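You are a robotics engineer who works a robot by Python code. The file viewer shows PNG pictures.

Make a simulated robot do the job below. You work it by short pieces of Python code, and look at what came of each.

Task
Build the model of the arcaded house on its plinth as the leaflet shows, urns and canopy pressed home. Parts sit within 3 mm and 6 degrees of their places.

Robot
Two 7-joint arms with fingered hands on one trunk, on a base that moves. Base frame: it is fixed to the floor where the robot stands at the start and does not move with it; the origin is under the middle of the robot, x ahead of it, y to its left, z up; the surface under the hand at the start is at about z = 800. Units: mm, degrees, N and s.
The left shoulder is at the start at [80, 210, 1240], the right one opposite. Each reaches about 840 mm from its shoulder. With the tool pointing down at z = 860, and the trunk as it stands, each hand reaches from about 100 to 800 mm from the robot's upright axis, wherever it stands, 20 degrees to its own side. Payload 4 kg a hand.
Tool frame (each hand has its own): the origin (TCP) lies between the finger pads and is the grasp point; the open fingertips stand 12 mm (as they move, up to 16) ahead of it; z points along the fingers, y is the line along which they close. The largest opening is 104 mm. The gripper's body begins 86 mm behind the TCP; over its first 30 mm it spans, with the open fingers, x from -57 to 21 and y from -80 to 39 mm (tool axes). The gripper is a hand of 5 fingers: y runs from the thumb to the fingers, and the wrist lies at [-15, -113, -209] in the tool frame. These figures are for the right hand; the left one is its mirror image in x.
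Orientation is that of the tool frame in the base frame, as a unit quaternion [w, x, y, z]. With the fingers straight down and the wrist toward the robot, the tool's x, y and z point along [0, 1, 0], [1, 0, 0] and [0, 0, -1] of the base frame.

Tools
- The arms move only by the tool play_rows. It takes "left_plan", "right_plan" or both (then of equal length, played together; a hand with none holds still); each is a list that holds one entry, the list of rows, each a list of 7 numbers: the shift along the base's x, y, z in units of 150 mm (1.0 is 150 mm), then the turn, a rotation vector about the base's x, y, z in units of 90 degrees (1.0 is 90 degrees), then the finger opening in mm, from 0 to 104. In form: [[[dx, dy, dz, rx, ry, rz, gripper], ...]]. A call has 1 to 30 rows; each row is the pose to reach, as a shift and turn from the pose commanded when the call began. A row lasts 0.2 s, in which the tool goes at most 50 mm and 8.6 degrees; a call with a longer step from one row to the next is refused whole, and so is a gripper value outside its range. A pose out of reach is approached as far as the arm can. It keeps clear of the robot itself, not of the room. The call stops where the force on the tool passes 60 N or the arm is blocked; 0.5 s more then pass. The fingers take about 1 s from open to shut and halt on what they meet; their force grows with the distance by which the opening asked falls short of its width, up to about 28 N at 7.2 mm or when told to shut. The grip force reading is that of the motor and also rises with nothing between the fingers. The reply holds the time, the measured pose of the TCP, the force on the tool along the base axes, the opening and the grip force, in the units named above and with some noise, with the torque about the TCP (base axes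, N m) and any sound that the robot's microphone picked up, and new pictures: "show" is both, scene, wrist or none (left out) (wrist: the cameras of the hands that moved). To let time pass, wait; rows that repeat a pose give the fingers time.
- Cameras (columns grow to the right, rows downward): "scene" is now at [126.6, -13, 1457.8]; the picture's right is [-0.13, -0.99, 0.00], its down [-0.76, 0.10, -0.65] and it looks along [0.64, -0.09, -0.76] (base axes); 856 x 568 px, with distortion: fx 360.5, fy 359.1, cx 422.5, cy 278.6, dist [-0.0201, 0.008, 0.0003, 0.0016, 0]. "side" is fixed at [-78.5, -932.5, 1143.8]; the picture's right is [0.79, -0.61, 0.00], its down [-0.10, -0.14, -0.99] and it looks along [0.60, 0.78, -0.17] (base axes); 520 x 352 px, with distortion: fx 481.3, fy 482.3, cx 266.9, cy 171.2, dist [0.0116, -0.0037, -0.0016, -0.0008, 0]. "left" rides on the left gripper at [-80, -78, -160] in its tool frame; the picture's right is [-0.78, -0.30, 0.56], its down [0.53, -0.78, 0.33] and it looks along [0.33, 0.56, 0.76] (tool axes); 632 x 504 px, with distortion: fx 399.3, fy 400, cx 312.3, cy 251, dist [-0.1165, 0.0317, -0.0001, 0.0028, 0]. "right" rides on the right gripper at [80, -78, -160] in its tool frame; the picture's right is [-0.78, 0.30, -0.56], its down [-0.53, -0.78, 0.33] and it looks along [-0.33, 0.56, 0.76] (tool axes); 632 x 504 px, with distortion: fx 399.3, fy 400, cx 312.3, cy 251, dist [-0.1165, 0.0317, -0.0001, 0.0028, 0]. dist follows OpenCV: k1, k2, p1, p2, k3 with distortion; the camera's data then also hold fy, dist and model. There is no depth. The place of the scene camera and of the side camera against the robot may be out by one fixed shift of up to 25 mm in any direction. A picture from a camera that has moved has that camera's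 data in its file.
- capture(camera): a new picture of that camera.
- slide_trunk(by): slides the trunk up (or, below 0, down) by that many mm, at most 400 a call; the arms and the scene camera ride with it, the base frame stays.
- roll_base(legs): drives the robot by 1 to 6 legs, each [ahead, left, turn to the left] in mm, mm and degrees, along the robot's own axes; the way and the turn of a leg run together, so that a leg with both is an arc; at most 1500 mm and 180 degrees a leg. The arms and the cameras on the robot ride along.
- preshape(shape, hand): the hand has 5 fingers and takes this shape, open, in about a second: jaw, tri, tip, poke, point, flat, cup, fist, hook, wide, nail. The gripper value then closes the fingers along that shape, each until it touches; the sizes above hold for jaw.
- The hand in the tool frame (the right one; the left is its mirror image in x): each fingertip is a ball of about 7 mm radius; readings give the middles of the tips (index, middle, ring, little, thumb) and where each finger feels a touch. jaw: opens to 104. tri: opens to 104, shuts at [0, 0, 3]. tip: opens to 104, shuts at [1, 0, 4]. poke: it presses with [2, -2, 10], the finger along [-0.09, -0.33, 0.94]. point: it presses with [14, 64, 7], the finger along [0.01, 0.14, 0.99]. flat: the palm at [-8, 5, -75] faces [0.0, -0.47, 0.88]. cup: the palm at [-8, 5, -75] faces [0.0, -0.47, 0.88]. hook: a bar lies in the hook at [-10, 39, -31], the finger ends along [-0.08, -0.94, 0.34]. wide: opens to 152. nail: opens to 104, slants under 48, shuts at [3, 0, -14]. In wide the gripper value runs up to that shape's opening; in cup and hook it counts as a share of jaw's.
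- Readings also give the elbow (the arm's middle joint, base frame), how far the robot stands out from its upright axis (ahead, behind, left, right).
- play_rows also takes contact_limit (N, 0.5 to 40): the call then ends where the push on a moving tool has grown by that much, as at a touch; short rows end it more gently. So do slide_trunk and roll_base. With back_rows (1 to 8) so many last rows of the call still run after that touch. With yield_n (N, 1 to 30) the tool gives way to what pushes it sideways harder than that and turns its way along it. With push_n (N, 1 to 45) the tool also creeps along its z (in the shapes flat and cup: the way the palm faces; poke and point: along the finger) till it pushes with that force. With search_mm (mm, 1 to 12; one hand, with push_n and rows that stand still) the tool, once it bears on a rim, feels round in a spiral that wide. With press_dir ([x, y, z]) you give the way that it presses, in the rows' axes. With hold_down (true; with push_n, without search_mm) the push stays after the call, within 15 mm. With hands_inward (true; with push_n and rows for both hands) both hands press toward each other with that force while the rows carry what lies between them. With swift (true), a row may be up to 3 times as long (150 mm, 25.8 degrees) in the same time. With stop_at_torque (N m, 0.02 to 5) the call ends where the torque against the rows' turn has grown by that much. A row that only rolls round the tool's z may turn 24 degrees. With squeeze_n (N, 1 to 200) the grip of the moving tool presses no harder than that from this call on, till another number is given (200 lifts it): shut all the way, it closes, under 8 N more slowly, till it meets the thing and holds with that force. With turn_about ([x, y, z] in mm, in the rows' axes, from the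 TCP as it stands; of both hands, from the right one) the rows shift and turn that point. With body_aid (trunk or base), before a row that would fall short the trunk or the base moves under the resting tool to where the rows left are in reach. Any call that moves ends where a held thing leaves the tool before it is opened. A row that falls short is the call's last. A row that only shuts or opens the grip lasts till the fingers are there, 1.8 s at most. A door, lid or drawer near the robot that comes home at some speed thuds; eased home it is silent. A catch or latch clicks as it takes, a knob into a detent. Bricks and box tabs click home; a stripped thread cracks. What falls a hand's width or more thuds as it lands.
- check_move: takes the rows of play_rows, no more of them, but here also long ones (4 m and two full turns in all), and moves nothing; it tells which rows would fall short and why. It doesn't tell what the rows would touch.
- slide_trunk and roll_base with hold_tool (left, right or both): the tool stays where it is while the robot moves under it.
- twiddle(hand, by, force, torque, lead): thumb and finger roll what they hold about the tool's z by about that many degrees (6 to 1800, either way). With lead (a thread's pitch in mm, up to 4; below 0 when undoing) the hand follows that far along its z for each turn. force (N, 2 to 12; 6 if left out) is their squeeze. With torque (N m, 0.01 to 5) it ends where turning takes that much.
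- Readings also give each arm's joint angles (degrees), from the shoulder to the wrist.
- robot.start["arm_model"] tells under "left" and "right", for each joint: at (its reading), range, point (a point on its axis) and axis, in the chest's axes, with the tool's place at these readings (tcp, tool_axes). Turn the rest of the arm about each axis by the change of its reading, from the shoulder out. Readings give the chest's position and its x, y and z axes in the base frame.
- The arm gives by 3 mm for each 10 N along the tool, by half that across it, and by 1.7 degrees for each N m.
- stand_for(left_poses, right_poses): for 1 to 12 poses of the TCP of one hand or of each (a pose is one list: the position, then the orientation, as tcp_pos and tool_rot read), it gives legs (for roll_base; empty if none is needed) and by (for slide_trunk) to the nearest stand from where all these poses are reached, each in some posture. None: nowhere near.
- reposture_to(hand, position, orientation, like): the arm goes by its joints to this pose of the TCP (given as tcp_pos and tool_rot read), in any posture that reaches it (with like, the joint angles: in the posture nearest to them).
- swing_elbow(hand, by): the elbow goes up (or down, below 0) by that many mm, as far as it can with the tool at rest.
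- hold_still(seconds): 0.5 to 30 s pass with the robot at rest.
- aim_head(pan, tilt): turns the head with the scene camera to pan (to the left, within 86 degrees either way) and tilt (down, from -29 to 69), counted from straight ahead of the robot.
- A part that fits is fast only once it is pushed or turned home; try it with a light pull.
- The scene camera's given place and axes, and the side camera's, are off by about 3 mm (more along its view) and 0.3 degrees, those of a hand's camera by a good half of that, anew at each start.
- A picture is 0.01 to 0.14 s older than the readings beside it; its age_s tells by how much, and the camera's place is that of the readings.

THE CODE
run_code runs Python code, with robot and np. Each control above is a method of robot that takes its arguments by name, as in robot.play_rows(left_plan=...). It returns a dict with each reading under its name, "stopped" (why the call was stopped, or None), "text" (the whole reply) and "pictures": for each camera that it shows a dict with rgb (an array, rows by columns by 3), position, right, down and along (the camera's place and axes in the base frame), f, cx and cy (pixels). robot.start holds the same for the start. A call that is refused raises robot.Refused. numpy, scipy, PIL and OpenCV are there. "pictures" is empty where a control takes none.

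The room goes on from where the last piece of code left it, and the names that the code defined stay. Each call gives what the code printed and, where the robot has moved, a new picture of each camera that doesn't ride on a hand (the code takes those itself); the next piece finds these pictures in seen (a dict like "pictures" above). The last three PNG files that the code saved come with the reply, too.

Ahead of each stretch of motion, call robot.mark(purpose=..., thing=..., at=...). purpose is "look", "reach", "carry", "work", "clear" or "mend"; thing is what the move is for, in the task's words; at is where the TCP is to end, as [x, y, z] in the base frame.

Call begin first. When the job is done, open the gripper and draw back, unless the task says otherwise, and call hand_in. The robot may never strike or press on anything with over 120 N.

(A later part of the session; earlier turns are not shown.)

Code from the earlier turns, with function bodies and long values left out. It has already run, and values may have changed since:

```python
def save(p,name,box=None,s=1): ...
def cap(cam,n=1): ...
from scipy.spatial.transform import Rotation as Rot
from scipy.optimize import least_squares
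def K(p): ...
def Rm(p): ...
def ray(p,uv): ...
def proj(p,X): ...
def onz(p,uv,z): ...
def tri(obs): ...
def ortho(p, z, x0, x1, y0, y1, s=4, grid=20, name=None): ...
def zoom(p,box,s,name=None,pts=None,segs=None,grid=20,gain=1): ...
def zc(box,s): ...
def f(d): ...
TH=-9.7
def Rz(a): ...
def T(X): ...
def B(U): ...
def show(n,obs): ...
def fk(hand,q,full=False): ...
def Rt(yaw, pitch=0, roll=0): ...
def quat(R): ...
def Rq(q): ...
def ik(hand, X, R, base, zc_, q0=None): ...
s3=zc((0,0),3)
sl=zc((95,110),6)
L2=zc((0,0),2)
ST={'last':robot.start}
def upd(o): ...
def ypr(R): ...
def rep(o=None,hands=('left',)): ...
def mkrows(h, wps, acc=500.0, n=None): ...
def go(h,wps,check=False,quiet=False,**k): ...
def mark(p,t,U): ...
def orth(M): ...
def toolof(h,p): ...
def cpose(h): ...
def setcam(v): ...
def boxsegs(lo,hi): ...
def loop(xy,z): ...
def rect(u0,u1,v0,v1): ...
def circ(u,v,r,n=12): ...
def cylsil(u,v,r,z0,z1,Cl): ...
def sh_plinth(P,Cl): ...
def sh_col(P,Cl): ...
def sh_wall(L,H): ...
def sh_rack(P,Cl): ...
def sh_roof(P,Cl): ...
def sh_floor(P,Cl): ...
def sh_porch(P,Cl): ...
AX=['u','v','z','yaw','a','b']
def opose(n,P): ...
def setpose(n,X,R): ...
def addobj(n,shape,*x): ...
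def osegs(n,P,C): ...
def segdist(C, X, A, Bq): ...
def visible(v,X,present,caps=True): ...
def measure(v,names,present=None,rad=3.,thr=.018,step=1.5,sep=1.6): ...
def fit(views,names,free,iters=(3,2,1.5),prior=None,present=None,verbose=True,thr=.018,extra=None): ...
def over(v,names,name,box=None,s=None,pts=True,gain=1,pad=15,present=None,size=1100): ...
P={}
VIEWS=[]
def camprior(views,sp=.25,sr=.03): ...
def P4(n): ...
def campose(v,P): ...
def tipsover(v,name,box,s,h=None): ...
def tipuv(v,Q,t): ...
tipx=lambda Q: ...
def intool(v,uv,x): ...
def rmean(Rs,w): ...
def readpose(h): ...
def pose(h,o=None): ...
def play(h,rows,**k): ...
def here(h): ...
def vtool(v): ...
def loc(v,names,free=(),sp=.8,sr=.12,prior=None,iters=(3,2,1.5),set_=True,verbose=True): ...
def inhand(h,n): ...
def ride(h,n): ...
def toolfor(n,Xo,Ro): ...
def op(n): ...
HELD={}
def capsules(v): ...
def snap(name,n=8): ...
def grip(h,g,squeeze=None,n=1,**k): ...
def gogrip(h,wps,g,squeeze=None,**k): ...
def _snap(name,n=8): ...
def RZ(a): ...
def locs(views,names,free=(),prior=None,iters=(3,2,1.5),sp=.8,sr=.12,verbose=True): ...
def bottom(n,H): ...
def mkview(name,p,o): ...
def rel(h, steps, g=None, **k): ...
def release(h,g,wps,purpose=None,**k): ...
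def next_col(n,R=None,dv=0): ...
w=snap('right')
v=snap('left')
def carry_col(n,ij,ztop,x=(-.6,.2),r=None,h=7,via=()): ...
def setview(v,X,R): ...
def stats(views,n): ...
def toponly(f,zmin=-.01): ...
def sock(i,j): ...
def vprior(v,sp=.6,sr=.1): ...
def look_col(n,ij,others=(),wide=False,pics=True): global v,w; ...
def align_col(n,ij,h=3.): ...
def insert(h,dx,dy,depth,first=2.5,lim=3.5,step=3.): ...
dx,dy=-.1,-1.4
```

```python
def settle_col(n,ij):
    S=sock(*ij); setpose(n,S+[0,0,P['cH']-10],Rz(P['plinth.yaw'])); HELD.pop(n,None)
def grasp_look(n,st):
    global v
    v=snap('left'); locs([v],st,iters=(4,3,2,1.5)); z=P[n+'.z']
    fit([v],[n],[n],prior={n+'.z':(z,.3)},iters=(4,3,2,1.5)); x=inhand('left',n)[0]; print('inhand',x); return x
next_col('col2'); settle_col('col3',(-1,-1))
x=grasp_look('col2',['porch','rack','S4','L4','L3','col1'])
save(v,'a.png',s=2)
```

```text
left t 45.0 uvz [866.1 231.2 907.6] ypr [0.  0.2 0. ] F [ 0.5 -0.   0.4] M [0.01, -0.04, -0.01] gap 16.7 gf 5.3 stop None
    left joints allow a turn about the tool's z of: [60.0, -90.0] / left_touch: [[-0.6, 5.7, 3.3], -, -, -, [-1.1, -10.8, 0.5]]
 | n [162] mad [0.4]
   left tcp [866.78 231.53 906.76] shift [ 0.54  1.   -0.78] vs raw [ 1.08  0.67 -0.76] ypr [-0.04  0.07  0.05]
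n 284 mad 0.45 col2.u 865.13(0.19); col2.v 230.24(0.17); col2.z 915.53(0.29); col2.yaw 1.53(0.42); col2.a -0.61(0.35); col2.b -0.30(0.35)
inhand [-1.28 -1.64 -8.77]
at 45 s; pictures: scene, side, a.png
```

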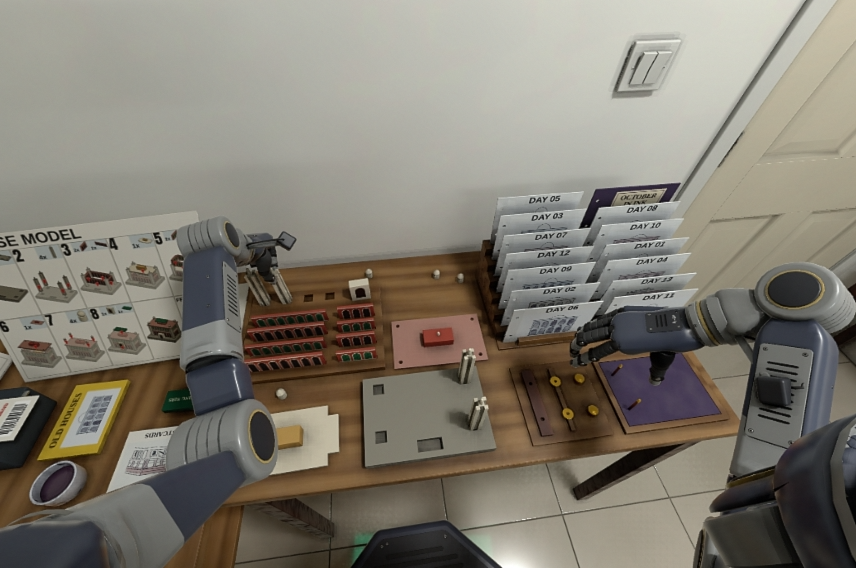

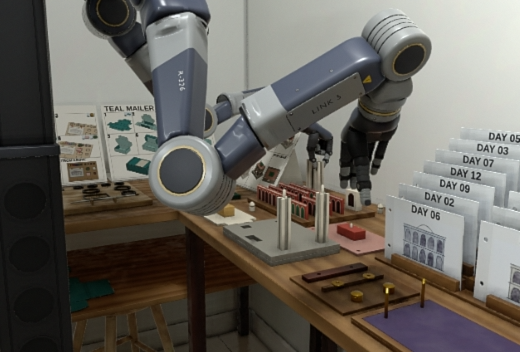

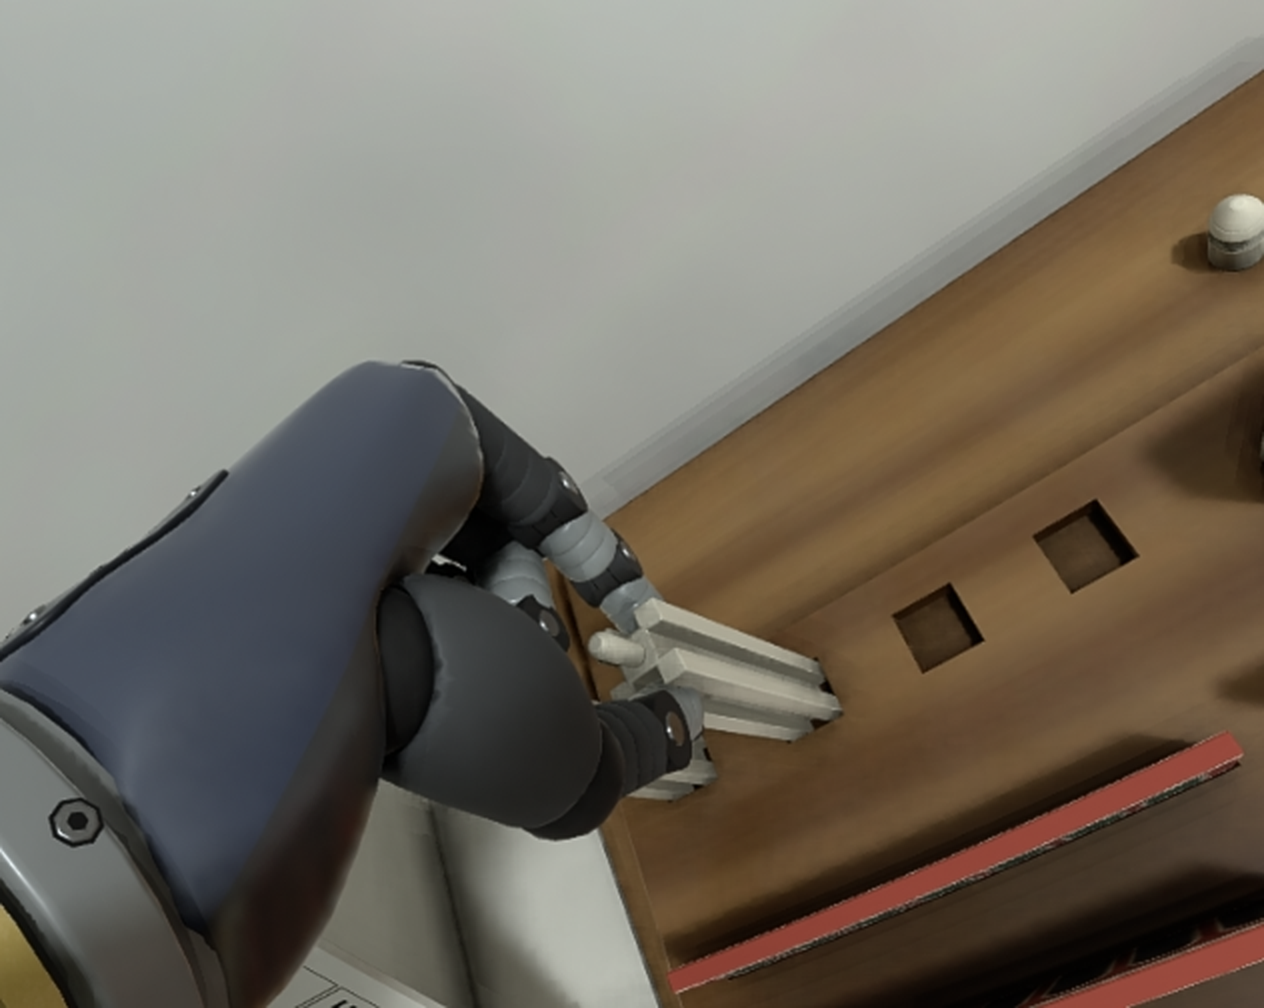

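```python
rnom=(Rz(-TH)@Rt(0,1.3,.6)).T
def carry_col(n,ij,ztop,x=(-.4,-.2),r=None,h=5,via=(),lift=None):
    HELD[n]=(np.array([x[0],x[1],ztop]),rnom if r is None else r)
    X0,R0=here('left'); S=sock(*ij); Xt,Rt_=toolfor(n,S+[0,0,112+h],Rz(P['plinth.yaw']))
    mark('carry','column',Xt-[0,0,10+h])
    o=go('left',(lift or [(X0+[0,0,16],R0,0,40,5),(X0+[0,0,82],R0,0,160,35)])+list(via)+[([Xt[0],Xt[1],Xt[2]+55],Rt_,0,210,35),(Xt+[0,0,7],Rt_,0,100,2),(Xt,Rt_,0,20)]); print(ST['dev'],o['left_fingertips'][0],o['left_fingertips'][4]); ride('left',n)
carry_col('col2',(-1,1),-9.2)
e=look_col('col2',(-1,1),['col4','col3'],wide=True)
```

```text
left t 49.0 uvz [526.6  25.8 929.3] ypr [0.4 1.3 0.4] F [-0.   0.7  0. ] M [-0.03, 0.0, 0.02] gap 12.9 gf 5.4 stop None
    left joints allow a turn about the tool's z of: [110.0, -40.0] / left_touch: [[-1.1, 5.9, 3.5], -, -, -, [-2.0, -12.6, 0.6]]
[-0.44 -0.3   1.7 ] [-1.1, 9.8, 2.9] [-1.2, -14.1, 2.3]
col2.u 527.63(0.42); col2.v 26.50(0.42); col2.z 934.18(0.78); col2.yaw -1.16(0.54); col2.a 0.63(0.21); col2.b -0.68(0.22) | n [1338, 1122] mad [0.29, 0.17]
   left tcp [525.9   24.73 928.89] shift [-0.01 -0.    0.  ] vs raw [-0.37 -0.41  0.13] ypr [0.25 1.26 0.36]
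   right tcp [ 532.36 -354.    975.7 ] shift [ 0.05 -0.01  0.01] vs raw [-2.23 -0.32  0.92] ypr [65.12  0.38 -0.26]
bottom-socket [0.07 0.24 2.85] inhand [ 1.79  1.85 -5.23]
at 49 s; pictures: scene, side, a.png, b.png
```

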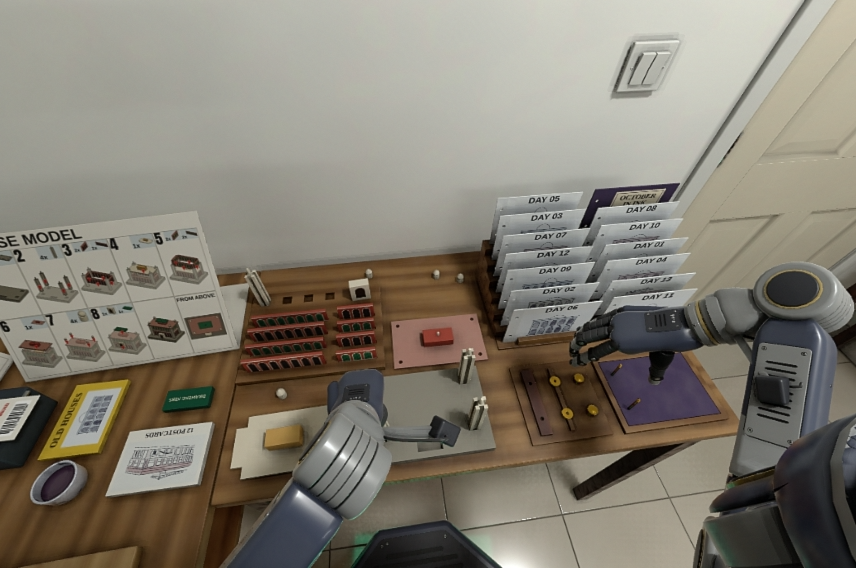

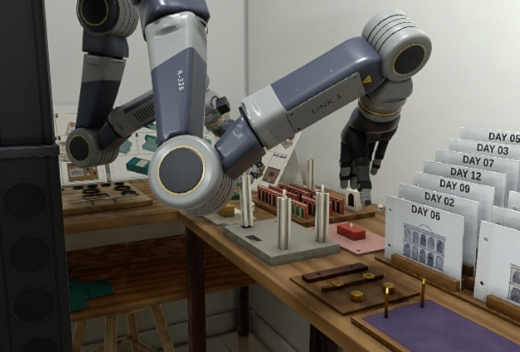

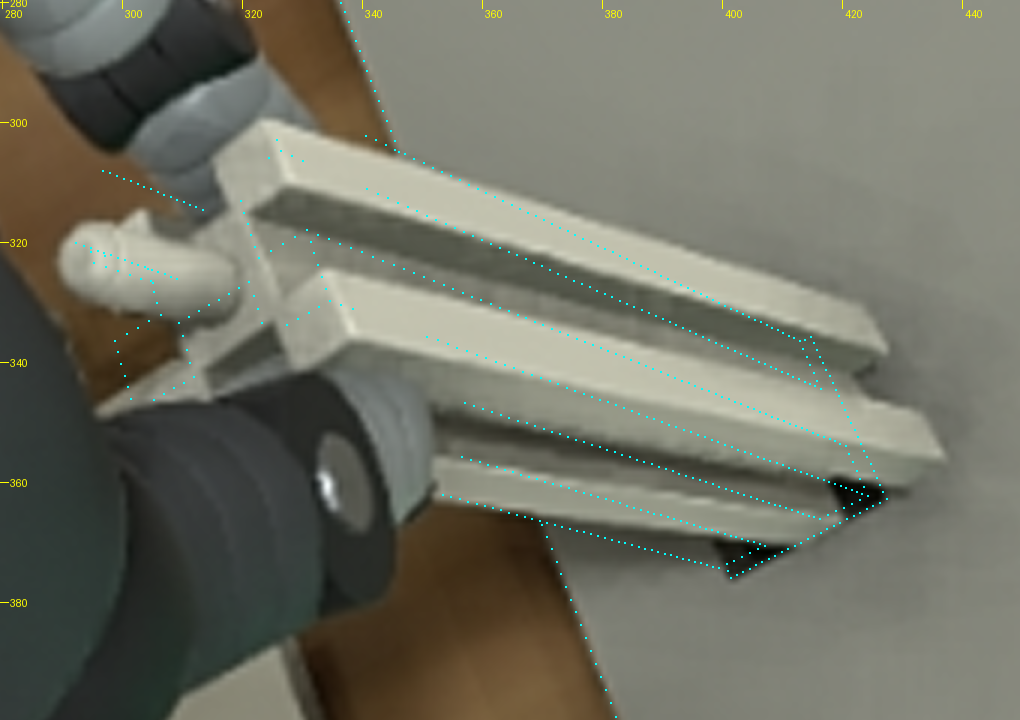

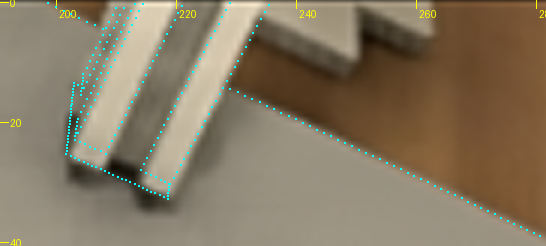

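```python
def initpose(n,cor,zs=1.5):
    x0=op(n)
    def f(x):
        R=Rot.from_euler('ZYX',x[3:],degrees=True).as_matrix()
        return np.r_[np.concatenate([proj(vv,x[:3]+R@np.array(p,float))[0]-uv for vv,p,uv in cor]),(x[2]-x0[2])/zs,(x-x0)/30]
    s=least_squares(f,x0)
    for k,a in zip(AX,s.x): P[n+'.'+k]=float(a)
    print('init',s.x,np.abs(s.fun).max())
za=zc((280,280),6); a=9.8
setview(w,np.array([533.4,-353.8,975.1]),Rt(65.22,.39,-.18)); w.pop('cp',None)
locs([v,w],['plinth','roof','floor','col4','col3'],iters=(2,1.5),sp=.7,sr=.1)
P['col2.z']=938
initpose('col2',[(v,(-a,-a,0),za(356,342)),(v,(-a,-a,-112),za(946,458)),(v,(a,-a,0),za(266,119)),(v,(a,-a,-112),za(868,307)),(v,(-3.6,-a,0),za(333,268)),(v,(3.6,-a,0),za(289,185)),(v,(3.6,-a,-112),za(889,352))])
fit([v,w],['col2'],['col2'],iters=(3,2,1.5),verbose=False)
locs([v,w],['plinth','roof','floor','col4','col3','col2'],free=['col2'],iters=(1.5,1.2),sp=.7,sr=.1)
print(bottom('col2',P['cH'])-sock(-1,1)); HELD['col2']=inhand('left','col2'); print(HELD['col2'][0])
over(v,['col2','plinth'],'a.png',box=(280,280,450,400),s=6); over(w,['col2','plinth','col3','col4'],'b.png',box=(140,0,370,200),s=5)
```

```text
| n [1104, 1096] mad [0.27, 0.16]
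   left tcp [525.92  24.73 928.89] shift [ 0.01 -0.   -0.01] vs raw [-0.36 -0.41  0.12] ypr [0.25 1.26 0.36]
   right tcp [ 532.36 -353.99  975.66] shift [-1.04 -0.19  0.56] vs raw [-2.24 -0.31  0.88] ypr [65.11  0.39 -0.26]
init [521.27  24.01 938.04   2.1   -1.26  -4.89] 0.9784168930348756
col2.u 521.98(0.29); col2.v 24.50(0.29); col2.z 937.44(0.54); col2.yaw 1.42(0.29); col2.a -1.06(0.14); col2.b -5.01(0.14) | n [1417, 1111] mad [0.23, 0.16]
   left tcp [525.92  24.72 928.87] shift [ 0.   -0.01 -0.02] vs raw [-0.36 -0.42  0.11] ypr [0.25 1.26 0.36]
   right tcp [ 532.42 -354.01  975.67] shift [ 0.06 -0.01  0.  ] vs raw [-2.17 -0.33  0.89] ypr [65.13  0.39 -0.25]
[ -2.03 -10.19   6.54]
[-0.15 -3.76 -8.65]
at 49 s; pictures: a.png, b.png
```

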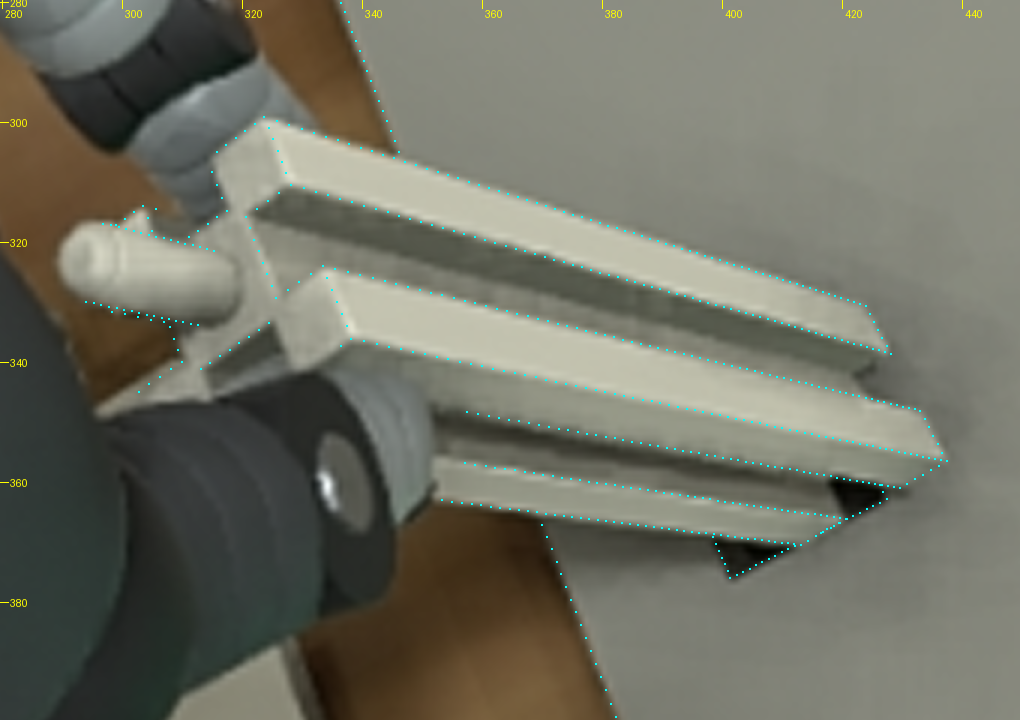

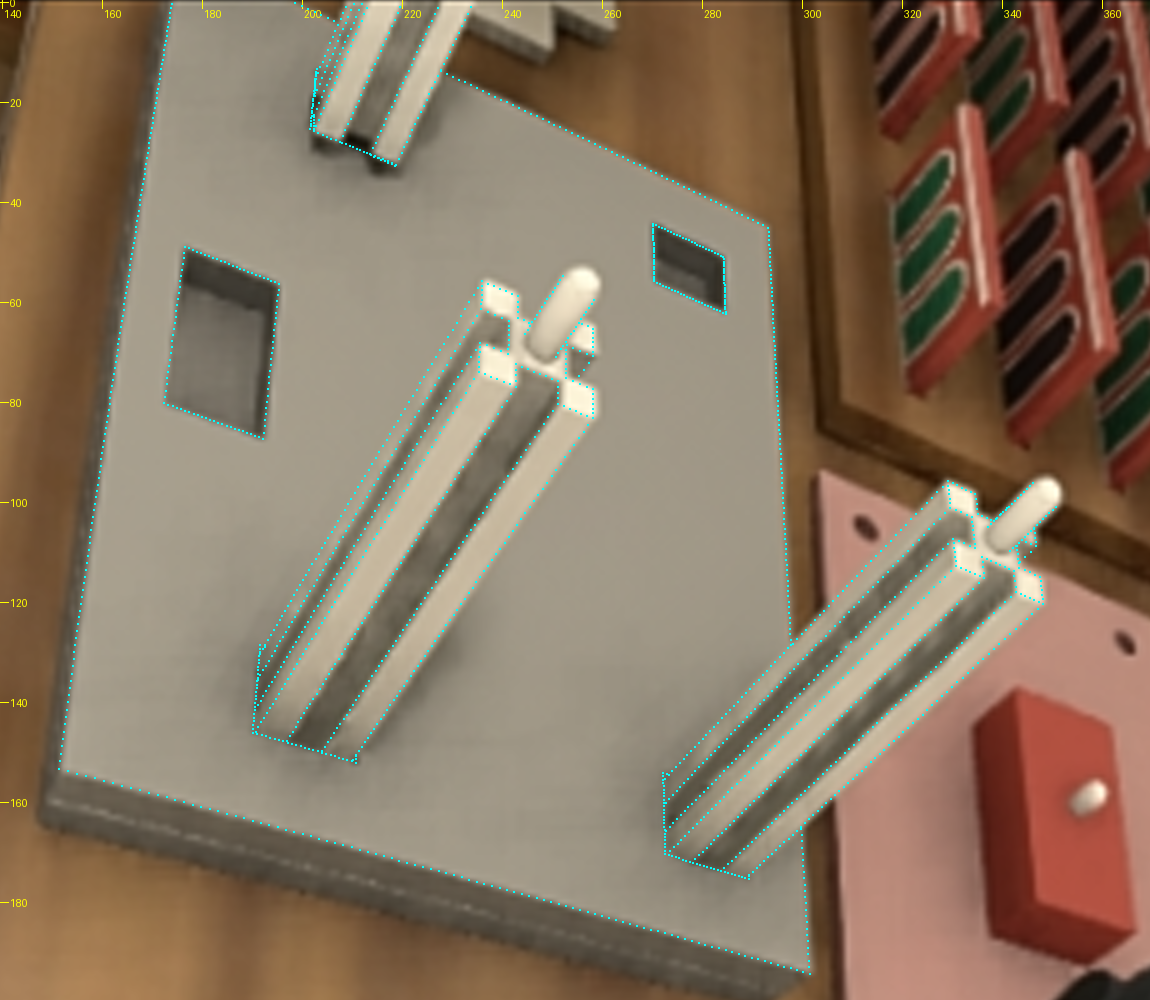

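```python
SOCK={'col4':(1,-1),'col3':(-1,-1),'col2':(-1,1),'col1':(1,1)}
PLACED=['col4','col3']
def colfree(ns,s=.45):
    fr=[];pr={}
    for n in ns:
        S=sock(*SOCK[n]); fr+=[n+'.u',n+'.v',n+'.yaw']; pr.update({n+'.u':(S[0],s),n+'.v':(S[1],s),n+'.yaw':(P['plinth.yaw'],1.)})
    return fr,pr
def look_col(n,ij,wide=False,pics=True,new=True,two=True):
    global v,w
    if new: v=snap('left'); w=snap('right')
    st=['plinth','roof','floor']; fr,pr=colfree(PLACED); vv=[v,w] if two else [v]
    locs(vv,st+PLACED,free=fr,prior=pr,iters=(4,3,2,1.5),verbose=False,sp=.7,sr=.1); ride('left',n)
    fit(vv,[n],[n],iters=(5,4,3,2) if wide else (2.5,2),verbose=False,prior={n+'.z':(None,1.)})
    locs(vv,st+PLACED+[n],free=[n]+fr,prior=pr,iters=(1.5,1.2),sp=.7,sr=.1); stats(vv,n)
    e=bottom(n,P['cH'])-sock(*ij); HELD[n]=inhand('left',n); print('bottom-socket',e,'inhand',HELD[n][0])
    if pics:
        over(v,[n,'plinth'],'a.png',box=(280,280,450,400),s=6); q=proj(w,[bottom(n,112),op(n)[:3]]); over(w,[n,'plinth'],'b.png',box=(int(q[:,0].min()-20),int(max(0,q[:,1].min()-25)),int(q[:,0].max()+25),int(q[:,1].max()+20)),s=6)
    return e
def godwell(h,wps,nd=1,**k):
    rows=mkrows(h,wps); rows=np.vstack([rows]+[rows[-1]]*nd); o=play(h,rows,**k); rep(o,(h,)); return o
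def align_col(n,ij,h=2.2):
    Xt,Rt_=toolfor(n,sock(*ij)+[0,0,P['cH']+h],Rz(P['plinth.yaw'])); godwell('left',[(Xt,Rt_,0,25)]); ride('left',n); print('target',Xt,ypr(Rt_))
e=look_col('col2',(-1,1),new=False,pics=False)
align_col('col2',(-1,1),2.6); e=look_col('col2',(-1,1))
```

```text
col2.u 521.88(0.30); col2.v 24.38(0.30); col2.z 937.27(0.54); col2.yaw 1.37(0.29); col2.a -1.12(0.14); col2.b -4.96(0.15); col4.u 616.49(0.10); col4.v -144.36(0.07); col4.yaw 0.50(0.23); col3.u 526.61(0.10); col3.v -144.71(0.12); col3.yaw -0.83(0.41) | n [1421, 1108] mad [0.21, 0.15]
   left tcp [525.81  24.59 928.76] shift [0.02 0.01 0.  ] vs raw [-0.47 -0.55 -0.  ] ypr [0.22 1.32 0.4 ]
   right tcp [ 533.   -353.59  975.29] shift [ 0.08 -0.04  0.03] vs raw [-1.6   0.09  0.51] ypr [65.19  0.38 -0.24]
    left 333 mad 0.14
    right 39 mad 0.08
bottom-socket [ -2.01 -10.21   6.36] inhand [-0.13 -3.73 -8.6 ]
left t 50.6 uvz [531.6  25.4 925.1] ypr [-1.4  0.4  5.6] F [-0.6 -0.9 -0.6] M [0.02, -0.04, 0.04] gap 13.0 gf 5.1 stop None
    left joints allow a turn about the tool's z of: [110.0, -40.0] / left_touch: [[-0.8, 5.6, 2.7], -, -, -, [-1.7, -12.8, 0.8]]
target [530.07  25.81 925.4 ] [-1.19  0.1   5.34]
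col2.u 528.18(0.33); col2.v 23.66(0.37); col2.z 933.42(0.60); col2.yaw -0.31(0.29); col2.a -0.36(0.16); col2.b 0.18(0.19); col4.u 616.51(0.11); col4.v -144.33(0.08); col4.yaw 0.53(0.24); col3.u 526.56(0.14); col3.v -144.70(0.23); col3.yaw -0.77(0.40) | n [1330, 1118] mad [0.23, 0.15]
   left tcp [532.06  24.66 924.96] shift [0.04 0.02 0.07] vs raw [-0.03 -0.51 -0.07] ypr [-1.29  0.48  5.44]
   right tcp [ 532.9  -353.47  975.33] shift [ 0.06 -0.02  0.01] vs raw [-1.74  0.19  0.55] ypr [65.18  0.38 -0.25]
    left 334 mad 0.18
    right 43 mad 0.13
bottom-socket [ 2.58 -0.93  2.08] inhand [-0.27 -3.78 -8.56]
at 51 s; pictures: scene, side, a.png, b.png
```

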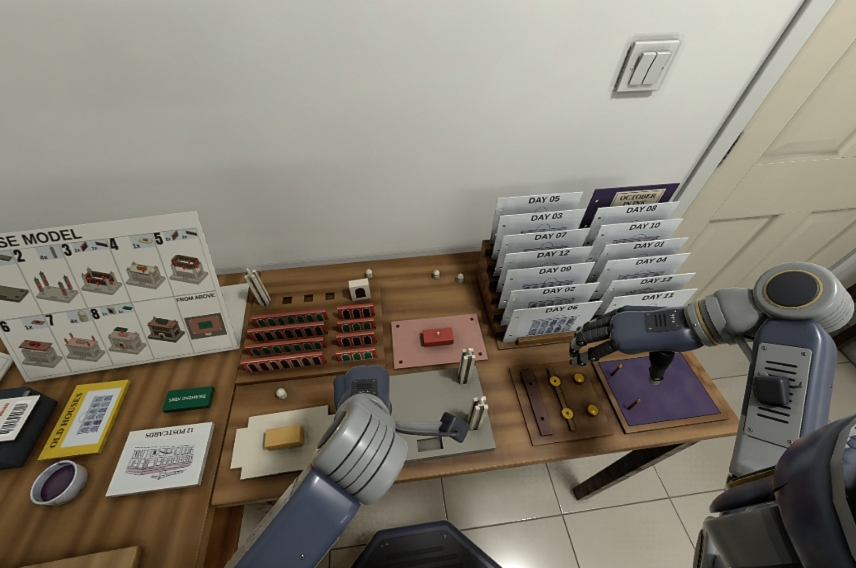

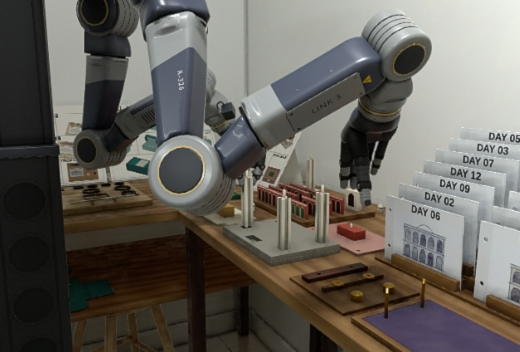

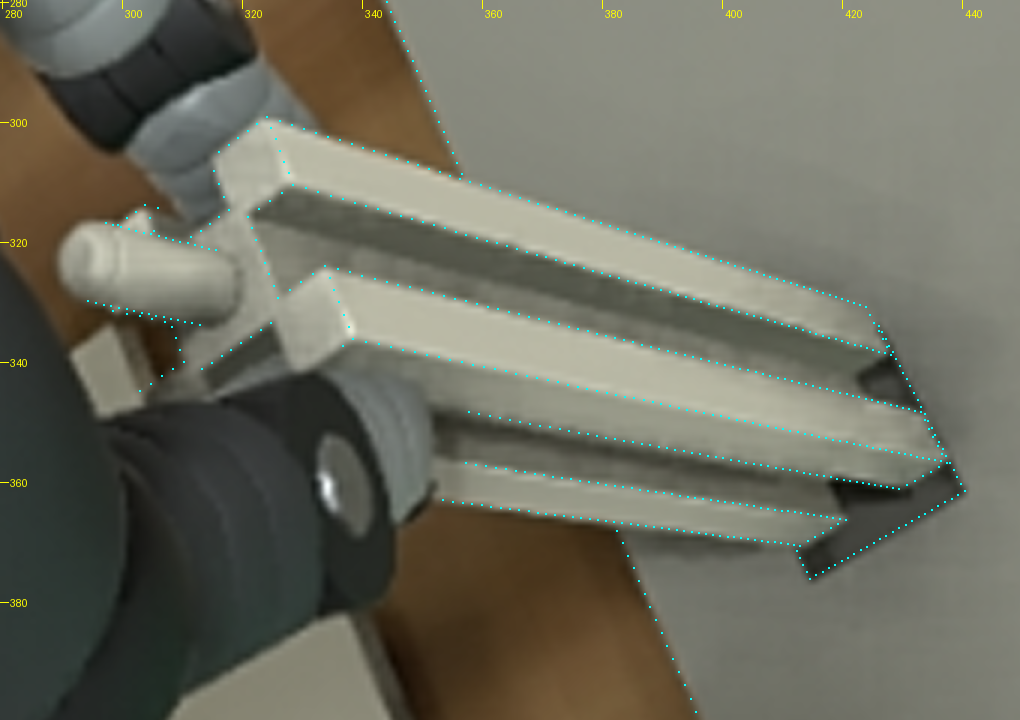

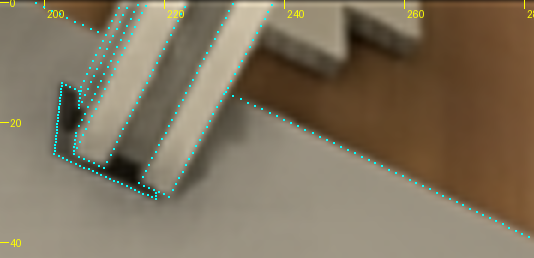

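```python
def nudge(h,d,n=2):
    return rel(h,[d]*n)
o=nudge('left',(-2.5,.9,-.4)); ride('left','col2'); e=look_col('col2',(-1,1))
```

```text
left t 51.1 uvz [530.8  25.4 922.9] ypr [-1.4  0.4  5.5] F [ 0.1  0.9 -1.1] M [-0.02, -0.0, -0.01] gap 13.0 gf 5.7 stop None
    left joints allow a turn about the tool's z of: [110.0, -40.0] / left_touch: [[-0.9, 5.3, 2.3], -, -, -, [-2.4, -13.0, 0.7]]
col2.u 525.09(0.41); col2.v 24.79(0.46); col2.z 931.87(0.75); col2.yaw -0.36(0.29); col2.a -0.52(0.26); col2.b 0.31(0.31); col4.u 616.55(0.12); col4.v -144.33(0.08); col4.yaw 0.50(0.25); col3.u 526.57(0.14); col3.v -144.71(0.24); col3.yaw -0.71(0.41) | n [1288, 1115] mad [0.22, 0.15]
   left tcp [529.1   25.93 923.2 ] shift [ 0.02 -0.01  0.02] vs raw [-0.8  -0.24  0.6 ] ypr [-1.31  0.57  5.47]
   right tcp [ 532.87 -353.55  975.37] shift [ 0.06  0.01 -0.  ] vs raw [-1.66  0.03  0.59] ypr [65.18  0.38 -0.25]
    left 328 mad 0.17
    right 40 mad 0.10
bottom-socket [-0.2   0.45  0.53] inhand [-0.4  -3.89 -8.79]
at 51 s; pictures: scene, side, a.png, b.png
```

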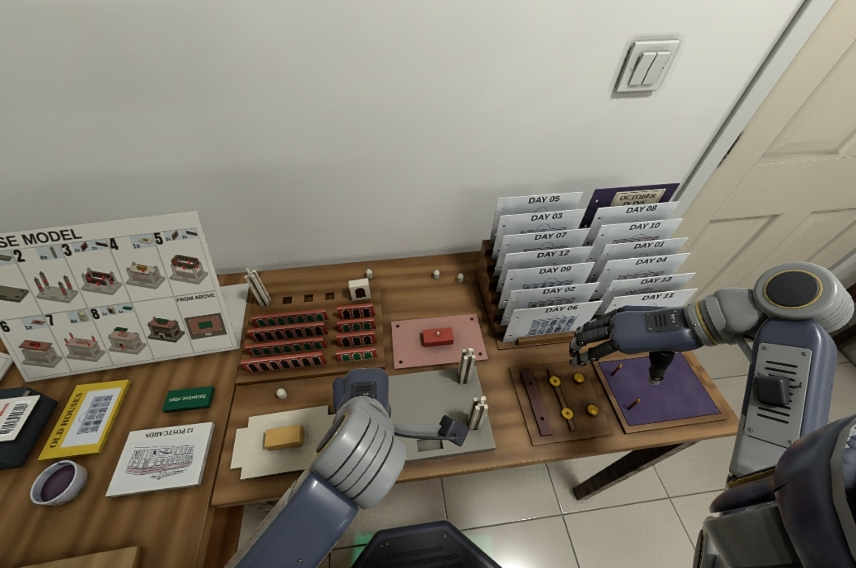

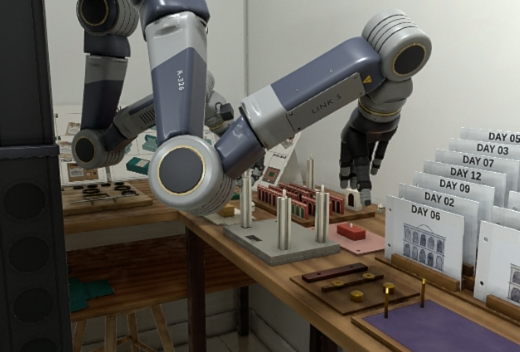

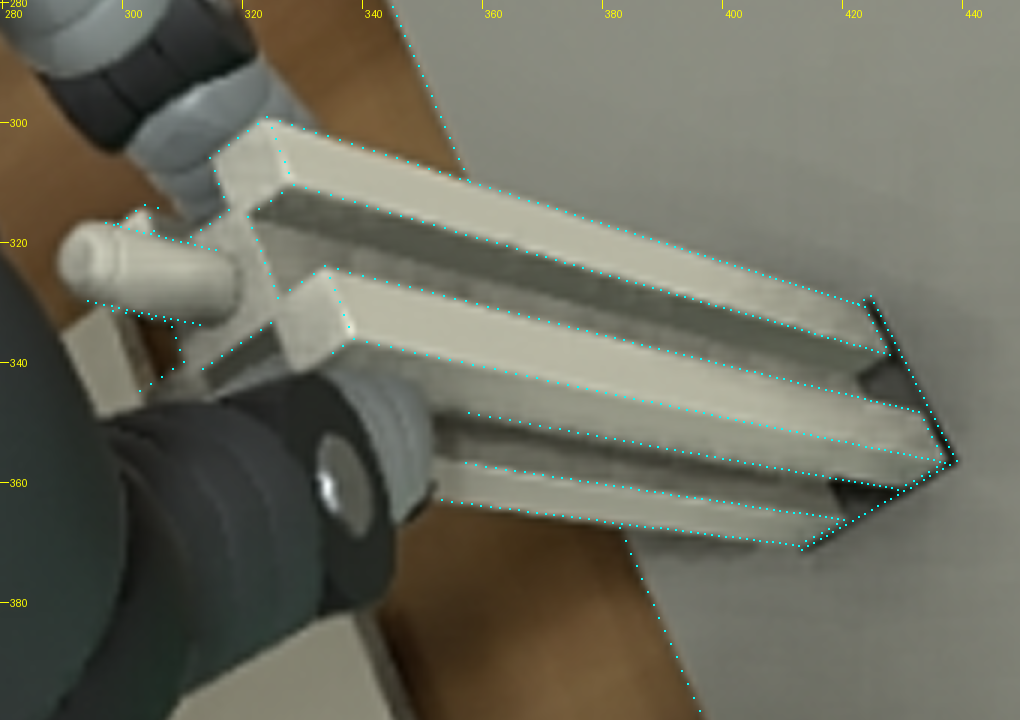

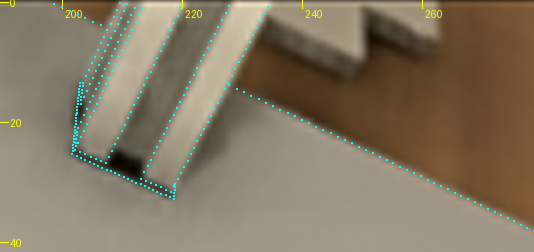

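```python
def sink(h,dx,dy,zs,lim=2.5): return rel(h,[(dx,dy,-z) for z in zs],contact_limit=lim)
o=sink('left',.45,-.6,[.1,1,2.2,4,6.3,8.5,10.4]); ride('left','col2'); e=look_col('col2',(-1,1))
```

```text
left t 53.2 uvz [529.9  26.4 913.3] ypr [-1.4  0.4  5.6] F [ 0.5 -0.2 -1. ] M [-0.01, 0.02, 0.02] gap 13.0 gf 5.1 stop None
    left joints allow a turn about the tool's z of: [110.0, -40.0] / left_touch: [[-1.0, 6.3, 2.8], -, -, -, [-2.1, -13.1, 0.9]]
col2.u 525.75(0.42); col2.v 24.79(0.46); col2.z 921.67(0.77); col2.yaw -0.57(0.30); col2.a -0.50(0.30); col2.b 0.53(0.35); col4.u 616.56(0.12); col4.v -144.35(0.07); col4.yaw 0.48(0.25); col3.u 526.59(0.14); col3.v -144.72(0.23); col3.yaw -0.80(0.41) | n [1263, 1124] mad [0.23, 0.15]
   left tcp [529.7   25.94 913.07] shift [ 0.   -0.    0.02] vs raw [-0.75 -0.47 -0.53] ypr [-1.31  0.55  5.49]
   right tcp [ 532.9  -353.6   975.38] shift [0.03 0.   0.  ] vs raw [-1.69  0.06  0.6 ] ypr [65.17  0.38 -0.24]
    left 313 mad 0.17
    right 41 mad 0.13
bottom-socket [ 0.42  0.87 -9.66] inhand [-0.4  -3.84 -8.72]
at 53 s; pictures: scene, side, a.png, b.png
```

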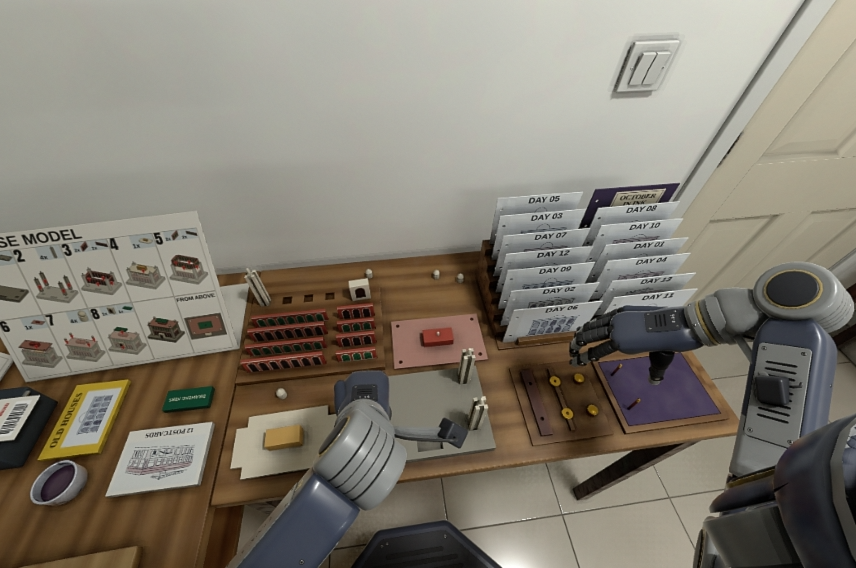

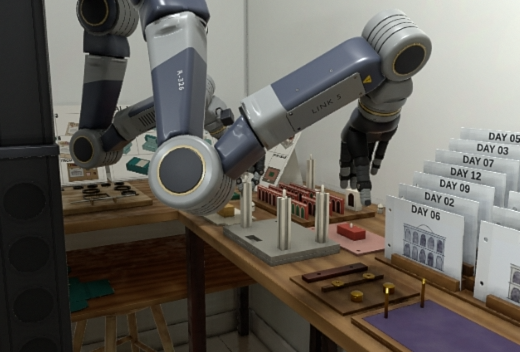

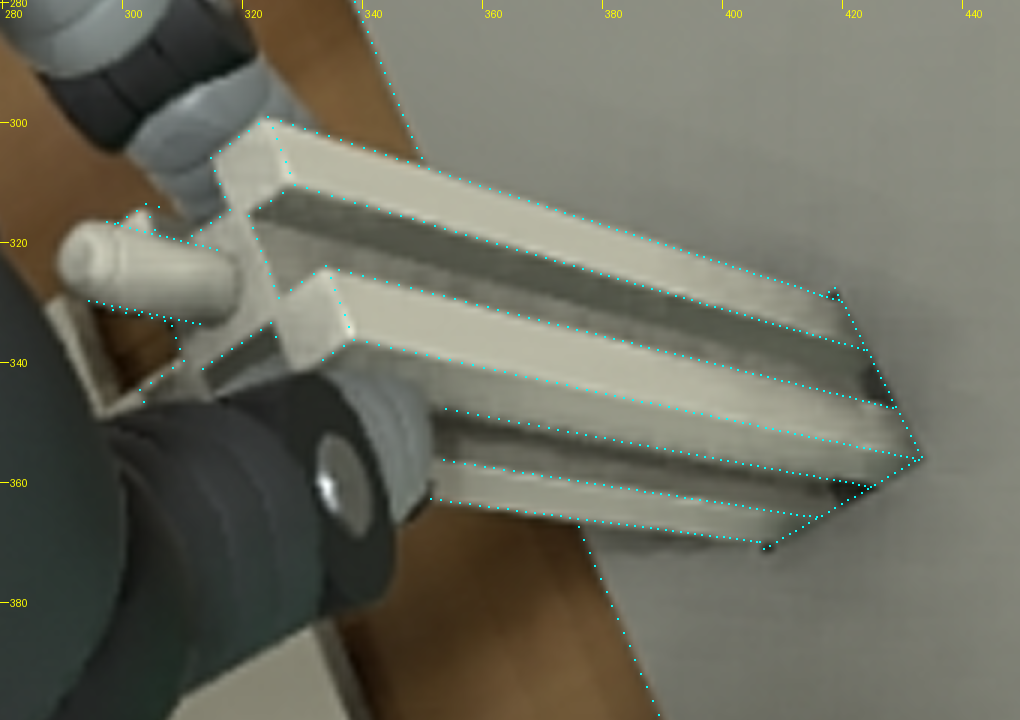

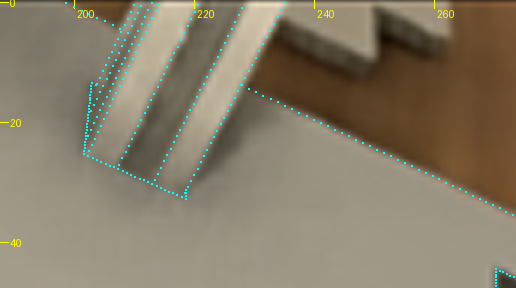

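```python
s_=snap('scene'); locs([s_],['plinth','rack','roof','porch'],iters=(3,2,1.5))
V=VIEWS
for x in V: setcam(x)
def sh(n,obs):
    X,e=tri(obs); print(n,X,np.abs(e).max()); return X
zoom(s_,(170,200,290,370),7,'a.png',grid=10)
print(onz(V[3],L2(674,750),800.5),onz(V[3],L2(572,545),800.5),onz(V[0],L2(684,340),800.5),onz(V[0],L2(628,181),800.5))
sh('top r',[(V[5],sl(1178,55)),(V[7],s3(938,328)),(s_,(196.5,211.5))])
```

```text
| n [432] mad [0.15]
[[756.09 323.51 800.5 ]] [[938.72 349.91 800.5 ]] [[754.22 322.55 800.5 ]] [[941.38 334.45 800.5 ]]
top r [ 903.93  333.05 1061.71] 1.0
at 53 s; pictures: a.png
```

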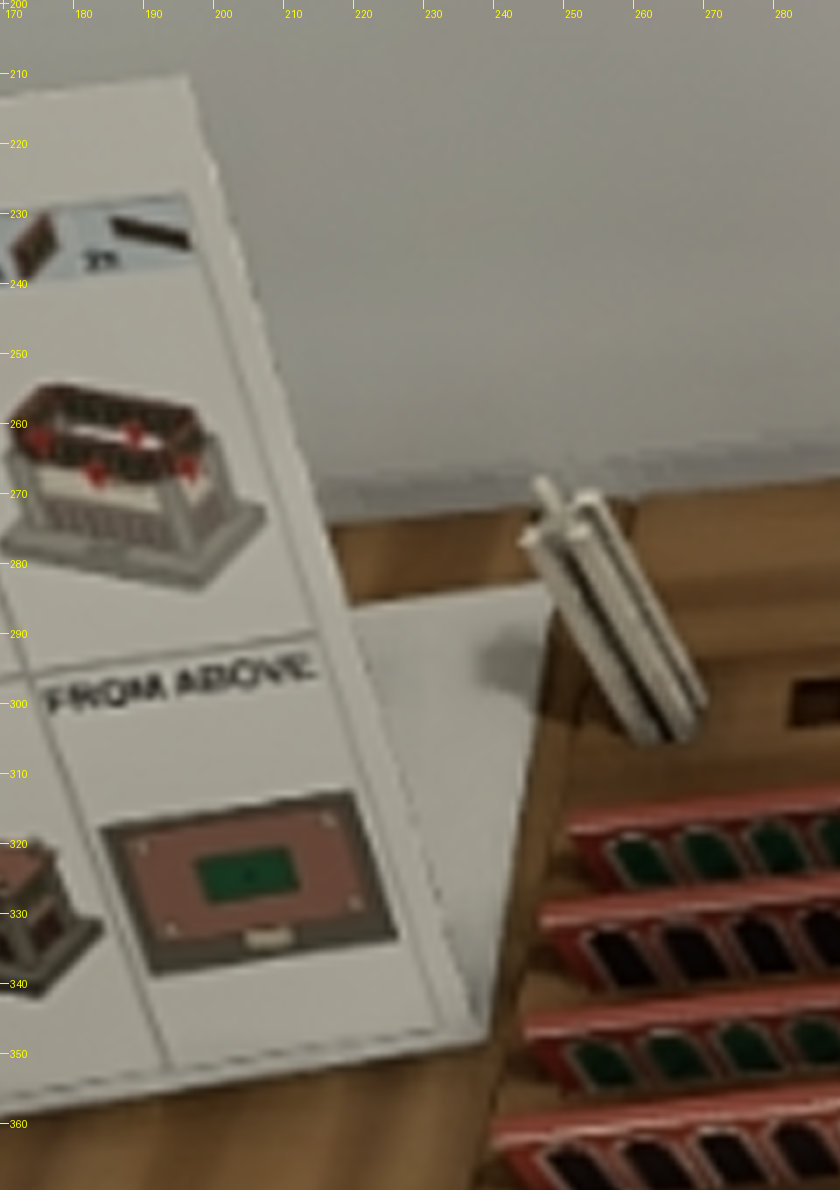

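```python
def next_col(n,R=None,dv=0):
    X0,R0=here('left'); c=op(n); R=Rt(0) if R is None else R; G=np.array([c[0]+.3,c[1]+.3+dv,c[2]-8.0])
    mark('clear','column',X0+[0,0,50]); 
    o=play('left',[[0,0,0,0,0,0,34]]); 
    mark('reach','column',G)
    rows=mkrows('left',[(X0+[0,0,62],R0,34,130,25),([G[0],G[1]-6,972],R,34,220,28),(G+[0,0,10],R,34,100,2),(G,R,34,35)]); last=rows[-1].copy(); last[6]=0
    o=play('left',np.vstack([rows,last,last]),squeeze_n=12); rep(o)
P['col2.a']=P['col2.b']=0; P['col2.z']=921.4; HELD.pop('col2'); PLACED.append('col2')
next_col('col1',Rt(0,0,14),dv=-.6)
x=grasp_look('col1',['rack','L4','L3']); print(ST['last']['left_fingertips'])
over(v,['col1','L4'],'a.png',box=(0,0,632,504),s=2)
```

```text
left t 60.3 uvz [866.7 277.  906. ] ypr [ 0.1 -0.3 13.9] F [ 0.9 -0.1  0.9] M [0.01, 0.0, 0.02] gap 16.3 gf 5.6 stop None
    left joints allow a turn about the tool's z of: [70.0, -80.0] / left_mean force: [0.24, 0.22, 1.69] / left_touch: [[-1.3, 8.4, 4.1], -, -, -, [-0.1, -11.5, 2.3]]
 | n [77] mad [0.18]
   left tcp [866.87 277.07 906.19] shift [-0.15 -1.   -0.82] vs raw [-0.3   0.18 -0.37] ypr [ 0.09 -0.22 13.93]
n 334 mad 0.21 col1.u 865.21(0.17); col1.v 278.32(0.24); col1.z 915.55(0.26); col1.yaw -1.56(0.30); col1.a -0.26(0.23); col1.b -0.27(0.38)
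inhand [ 3.47 -1.7  -8.77]
[[-1.0, 12.1, 3.7], [9.2, -3.9, -50.9], [24.8, -7.5, -60.8], [35.6, -6.6, -65.2], [0.1, -17.0, 3.2]]
at 60 s; pictures: scene, side, a.png
```

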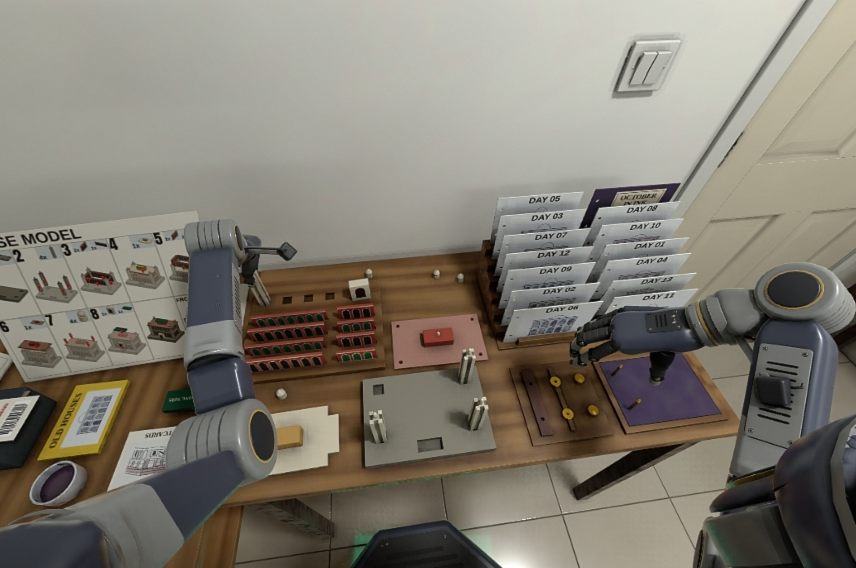

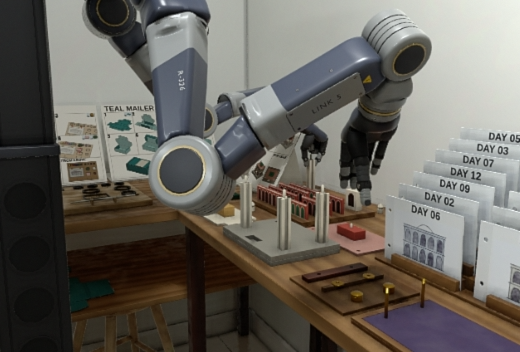

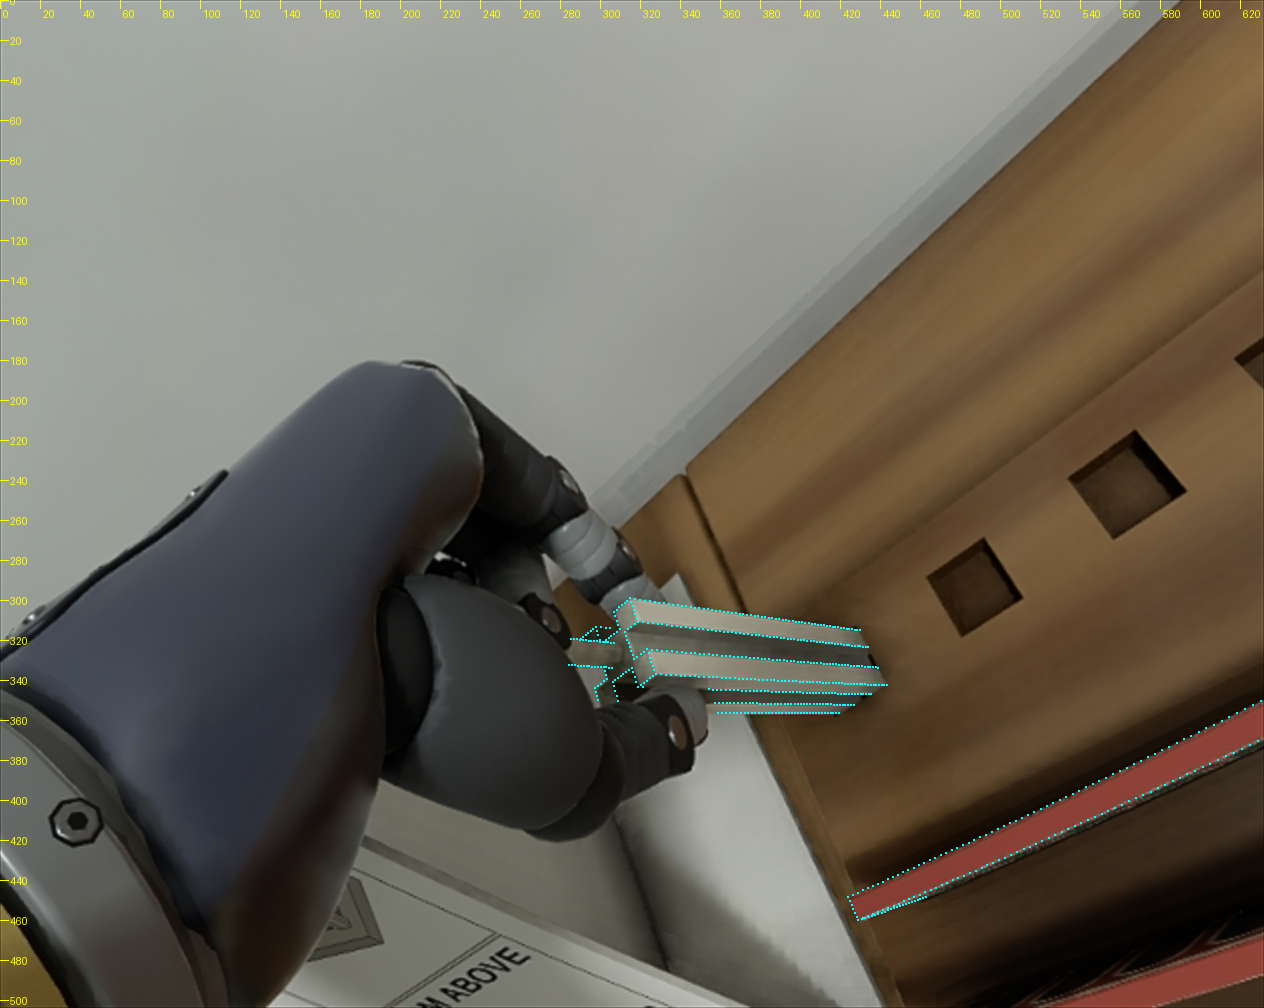

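```python
xh,rh=inhand('left','col1'); X0,R0=here('left')
carry_col('col1',(1,1),xh[2],x=xh[:2],r=rh,h=6,lift=[(X0+[0,0,16],R0,0,30,5),(X0+[0,-8,85],R0,0,160,35)])
e=look_col('col1',(1,1),wide=True)
```

```text
left t 64.4 uvz [617.4  26.2 927.7] ypr [ 1.5 -0.9 14. ] F [ 0.   0.4 -0.7] M [-0.0, 0.01, 0.01] gap 15.8 gf 5.5 stop None
    left joints allow a turn about the tool's z of: [240.0, -150.0] / left_touch: [[-0.7, 9.4, 4.8], -, -, -, [-0.7, -10.5, 3.0]]
[0.4  2.35 0.83] [-1.0, 12.1, 3.7] [-1.3, -16.6, 2.3]
col1.u 616.88(0.27); col1.v 24.99(0.44); col1.z 939.19(0.47); col1.yaw 1.98(0.27); col1.a 2.22(0.11); col1.b 0.25(0.15); col4.u 616.47(0.21); col4.v -144.69(0.24); col4.yaw -0.46(0.50); col3.u 526.61(0.15); col3.v -144.78(0.24); col3.yaw -0.83(0.42); col2.u 526.22(0.16); col2.v 24.98(0.28); col2.yaw 0.13(0.87) | n [1035, 1286] mad [0.18, 0.14]
   left tcp [617.68  25.04 929.34] shift [ 0.03 -0.06  0.  ] vs raw [-0.6  -1.05  0.63] ypr [ 1.59 -0.66 14.13]
   right tcp [ 532.92 -353.67  975.18] shift [ 0.05  0.03 -0.04] vs raw [-1.72  0.03  0.5 ] ypr [65.16  0.41 -0.23]
    left 372 mad 0.18
    right 186 mad 0.11
bottom-socket [-3.7   0.42  7.93] inhand [ 2.38 -0.91 -9.55]
at 64 s; pictures: scene, side, a.png, b.png
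```

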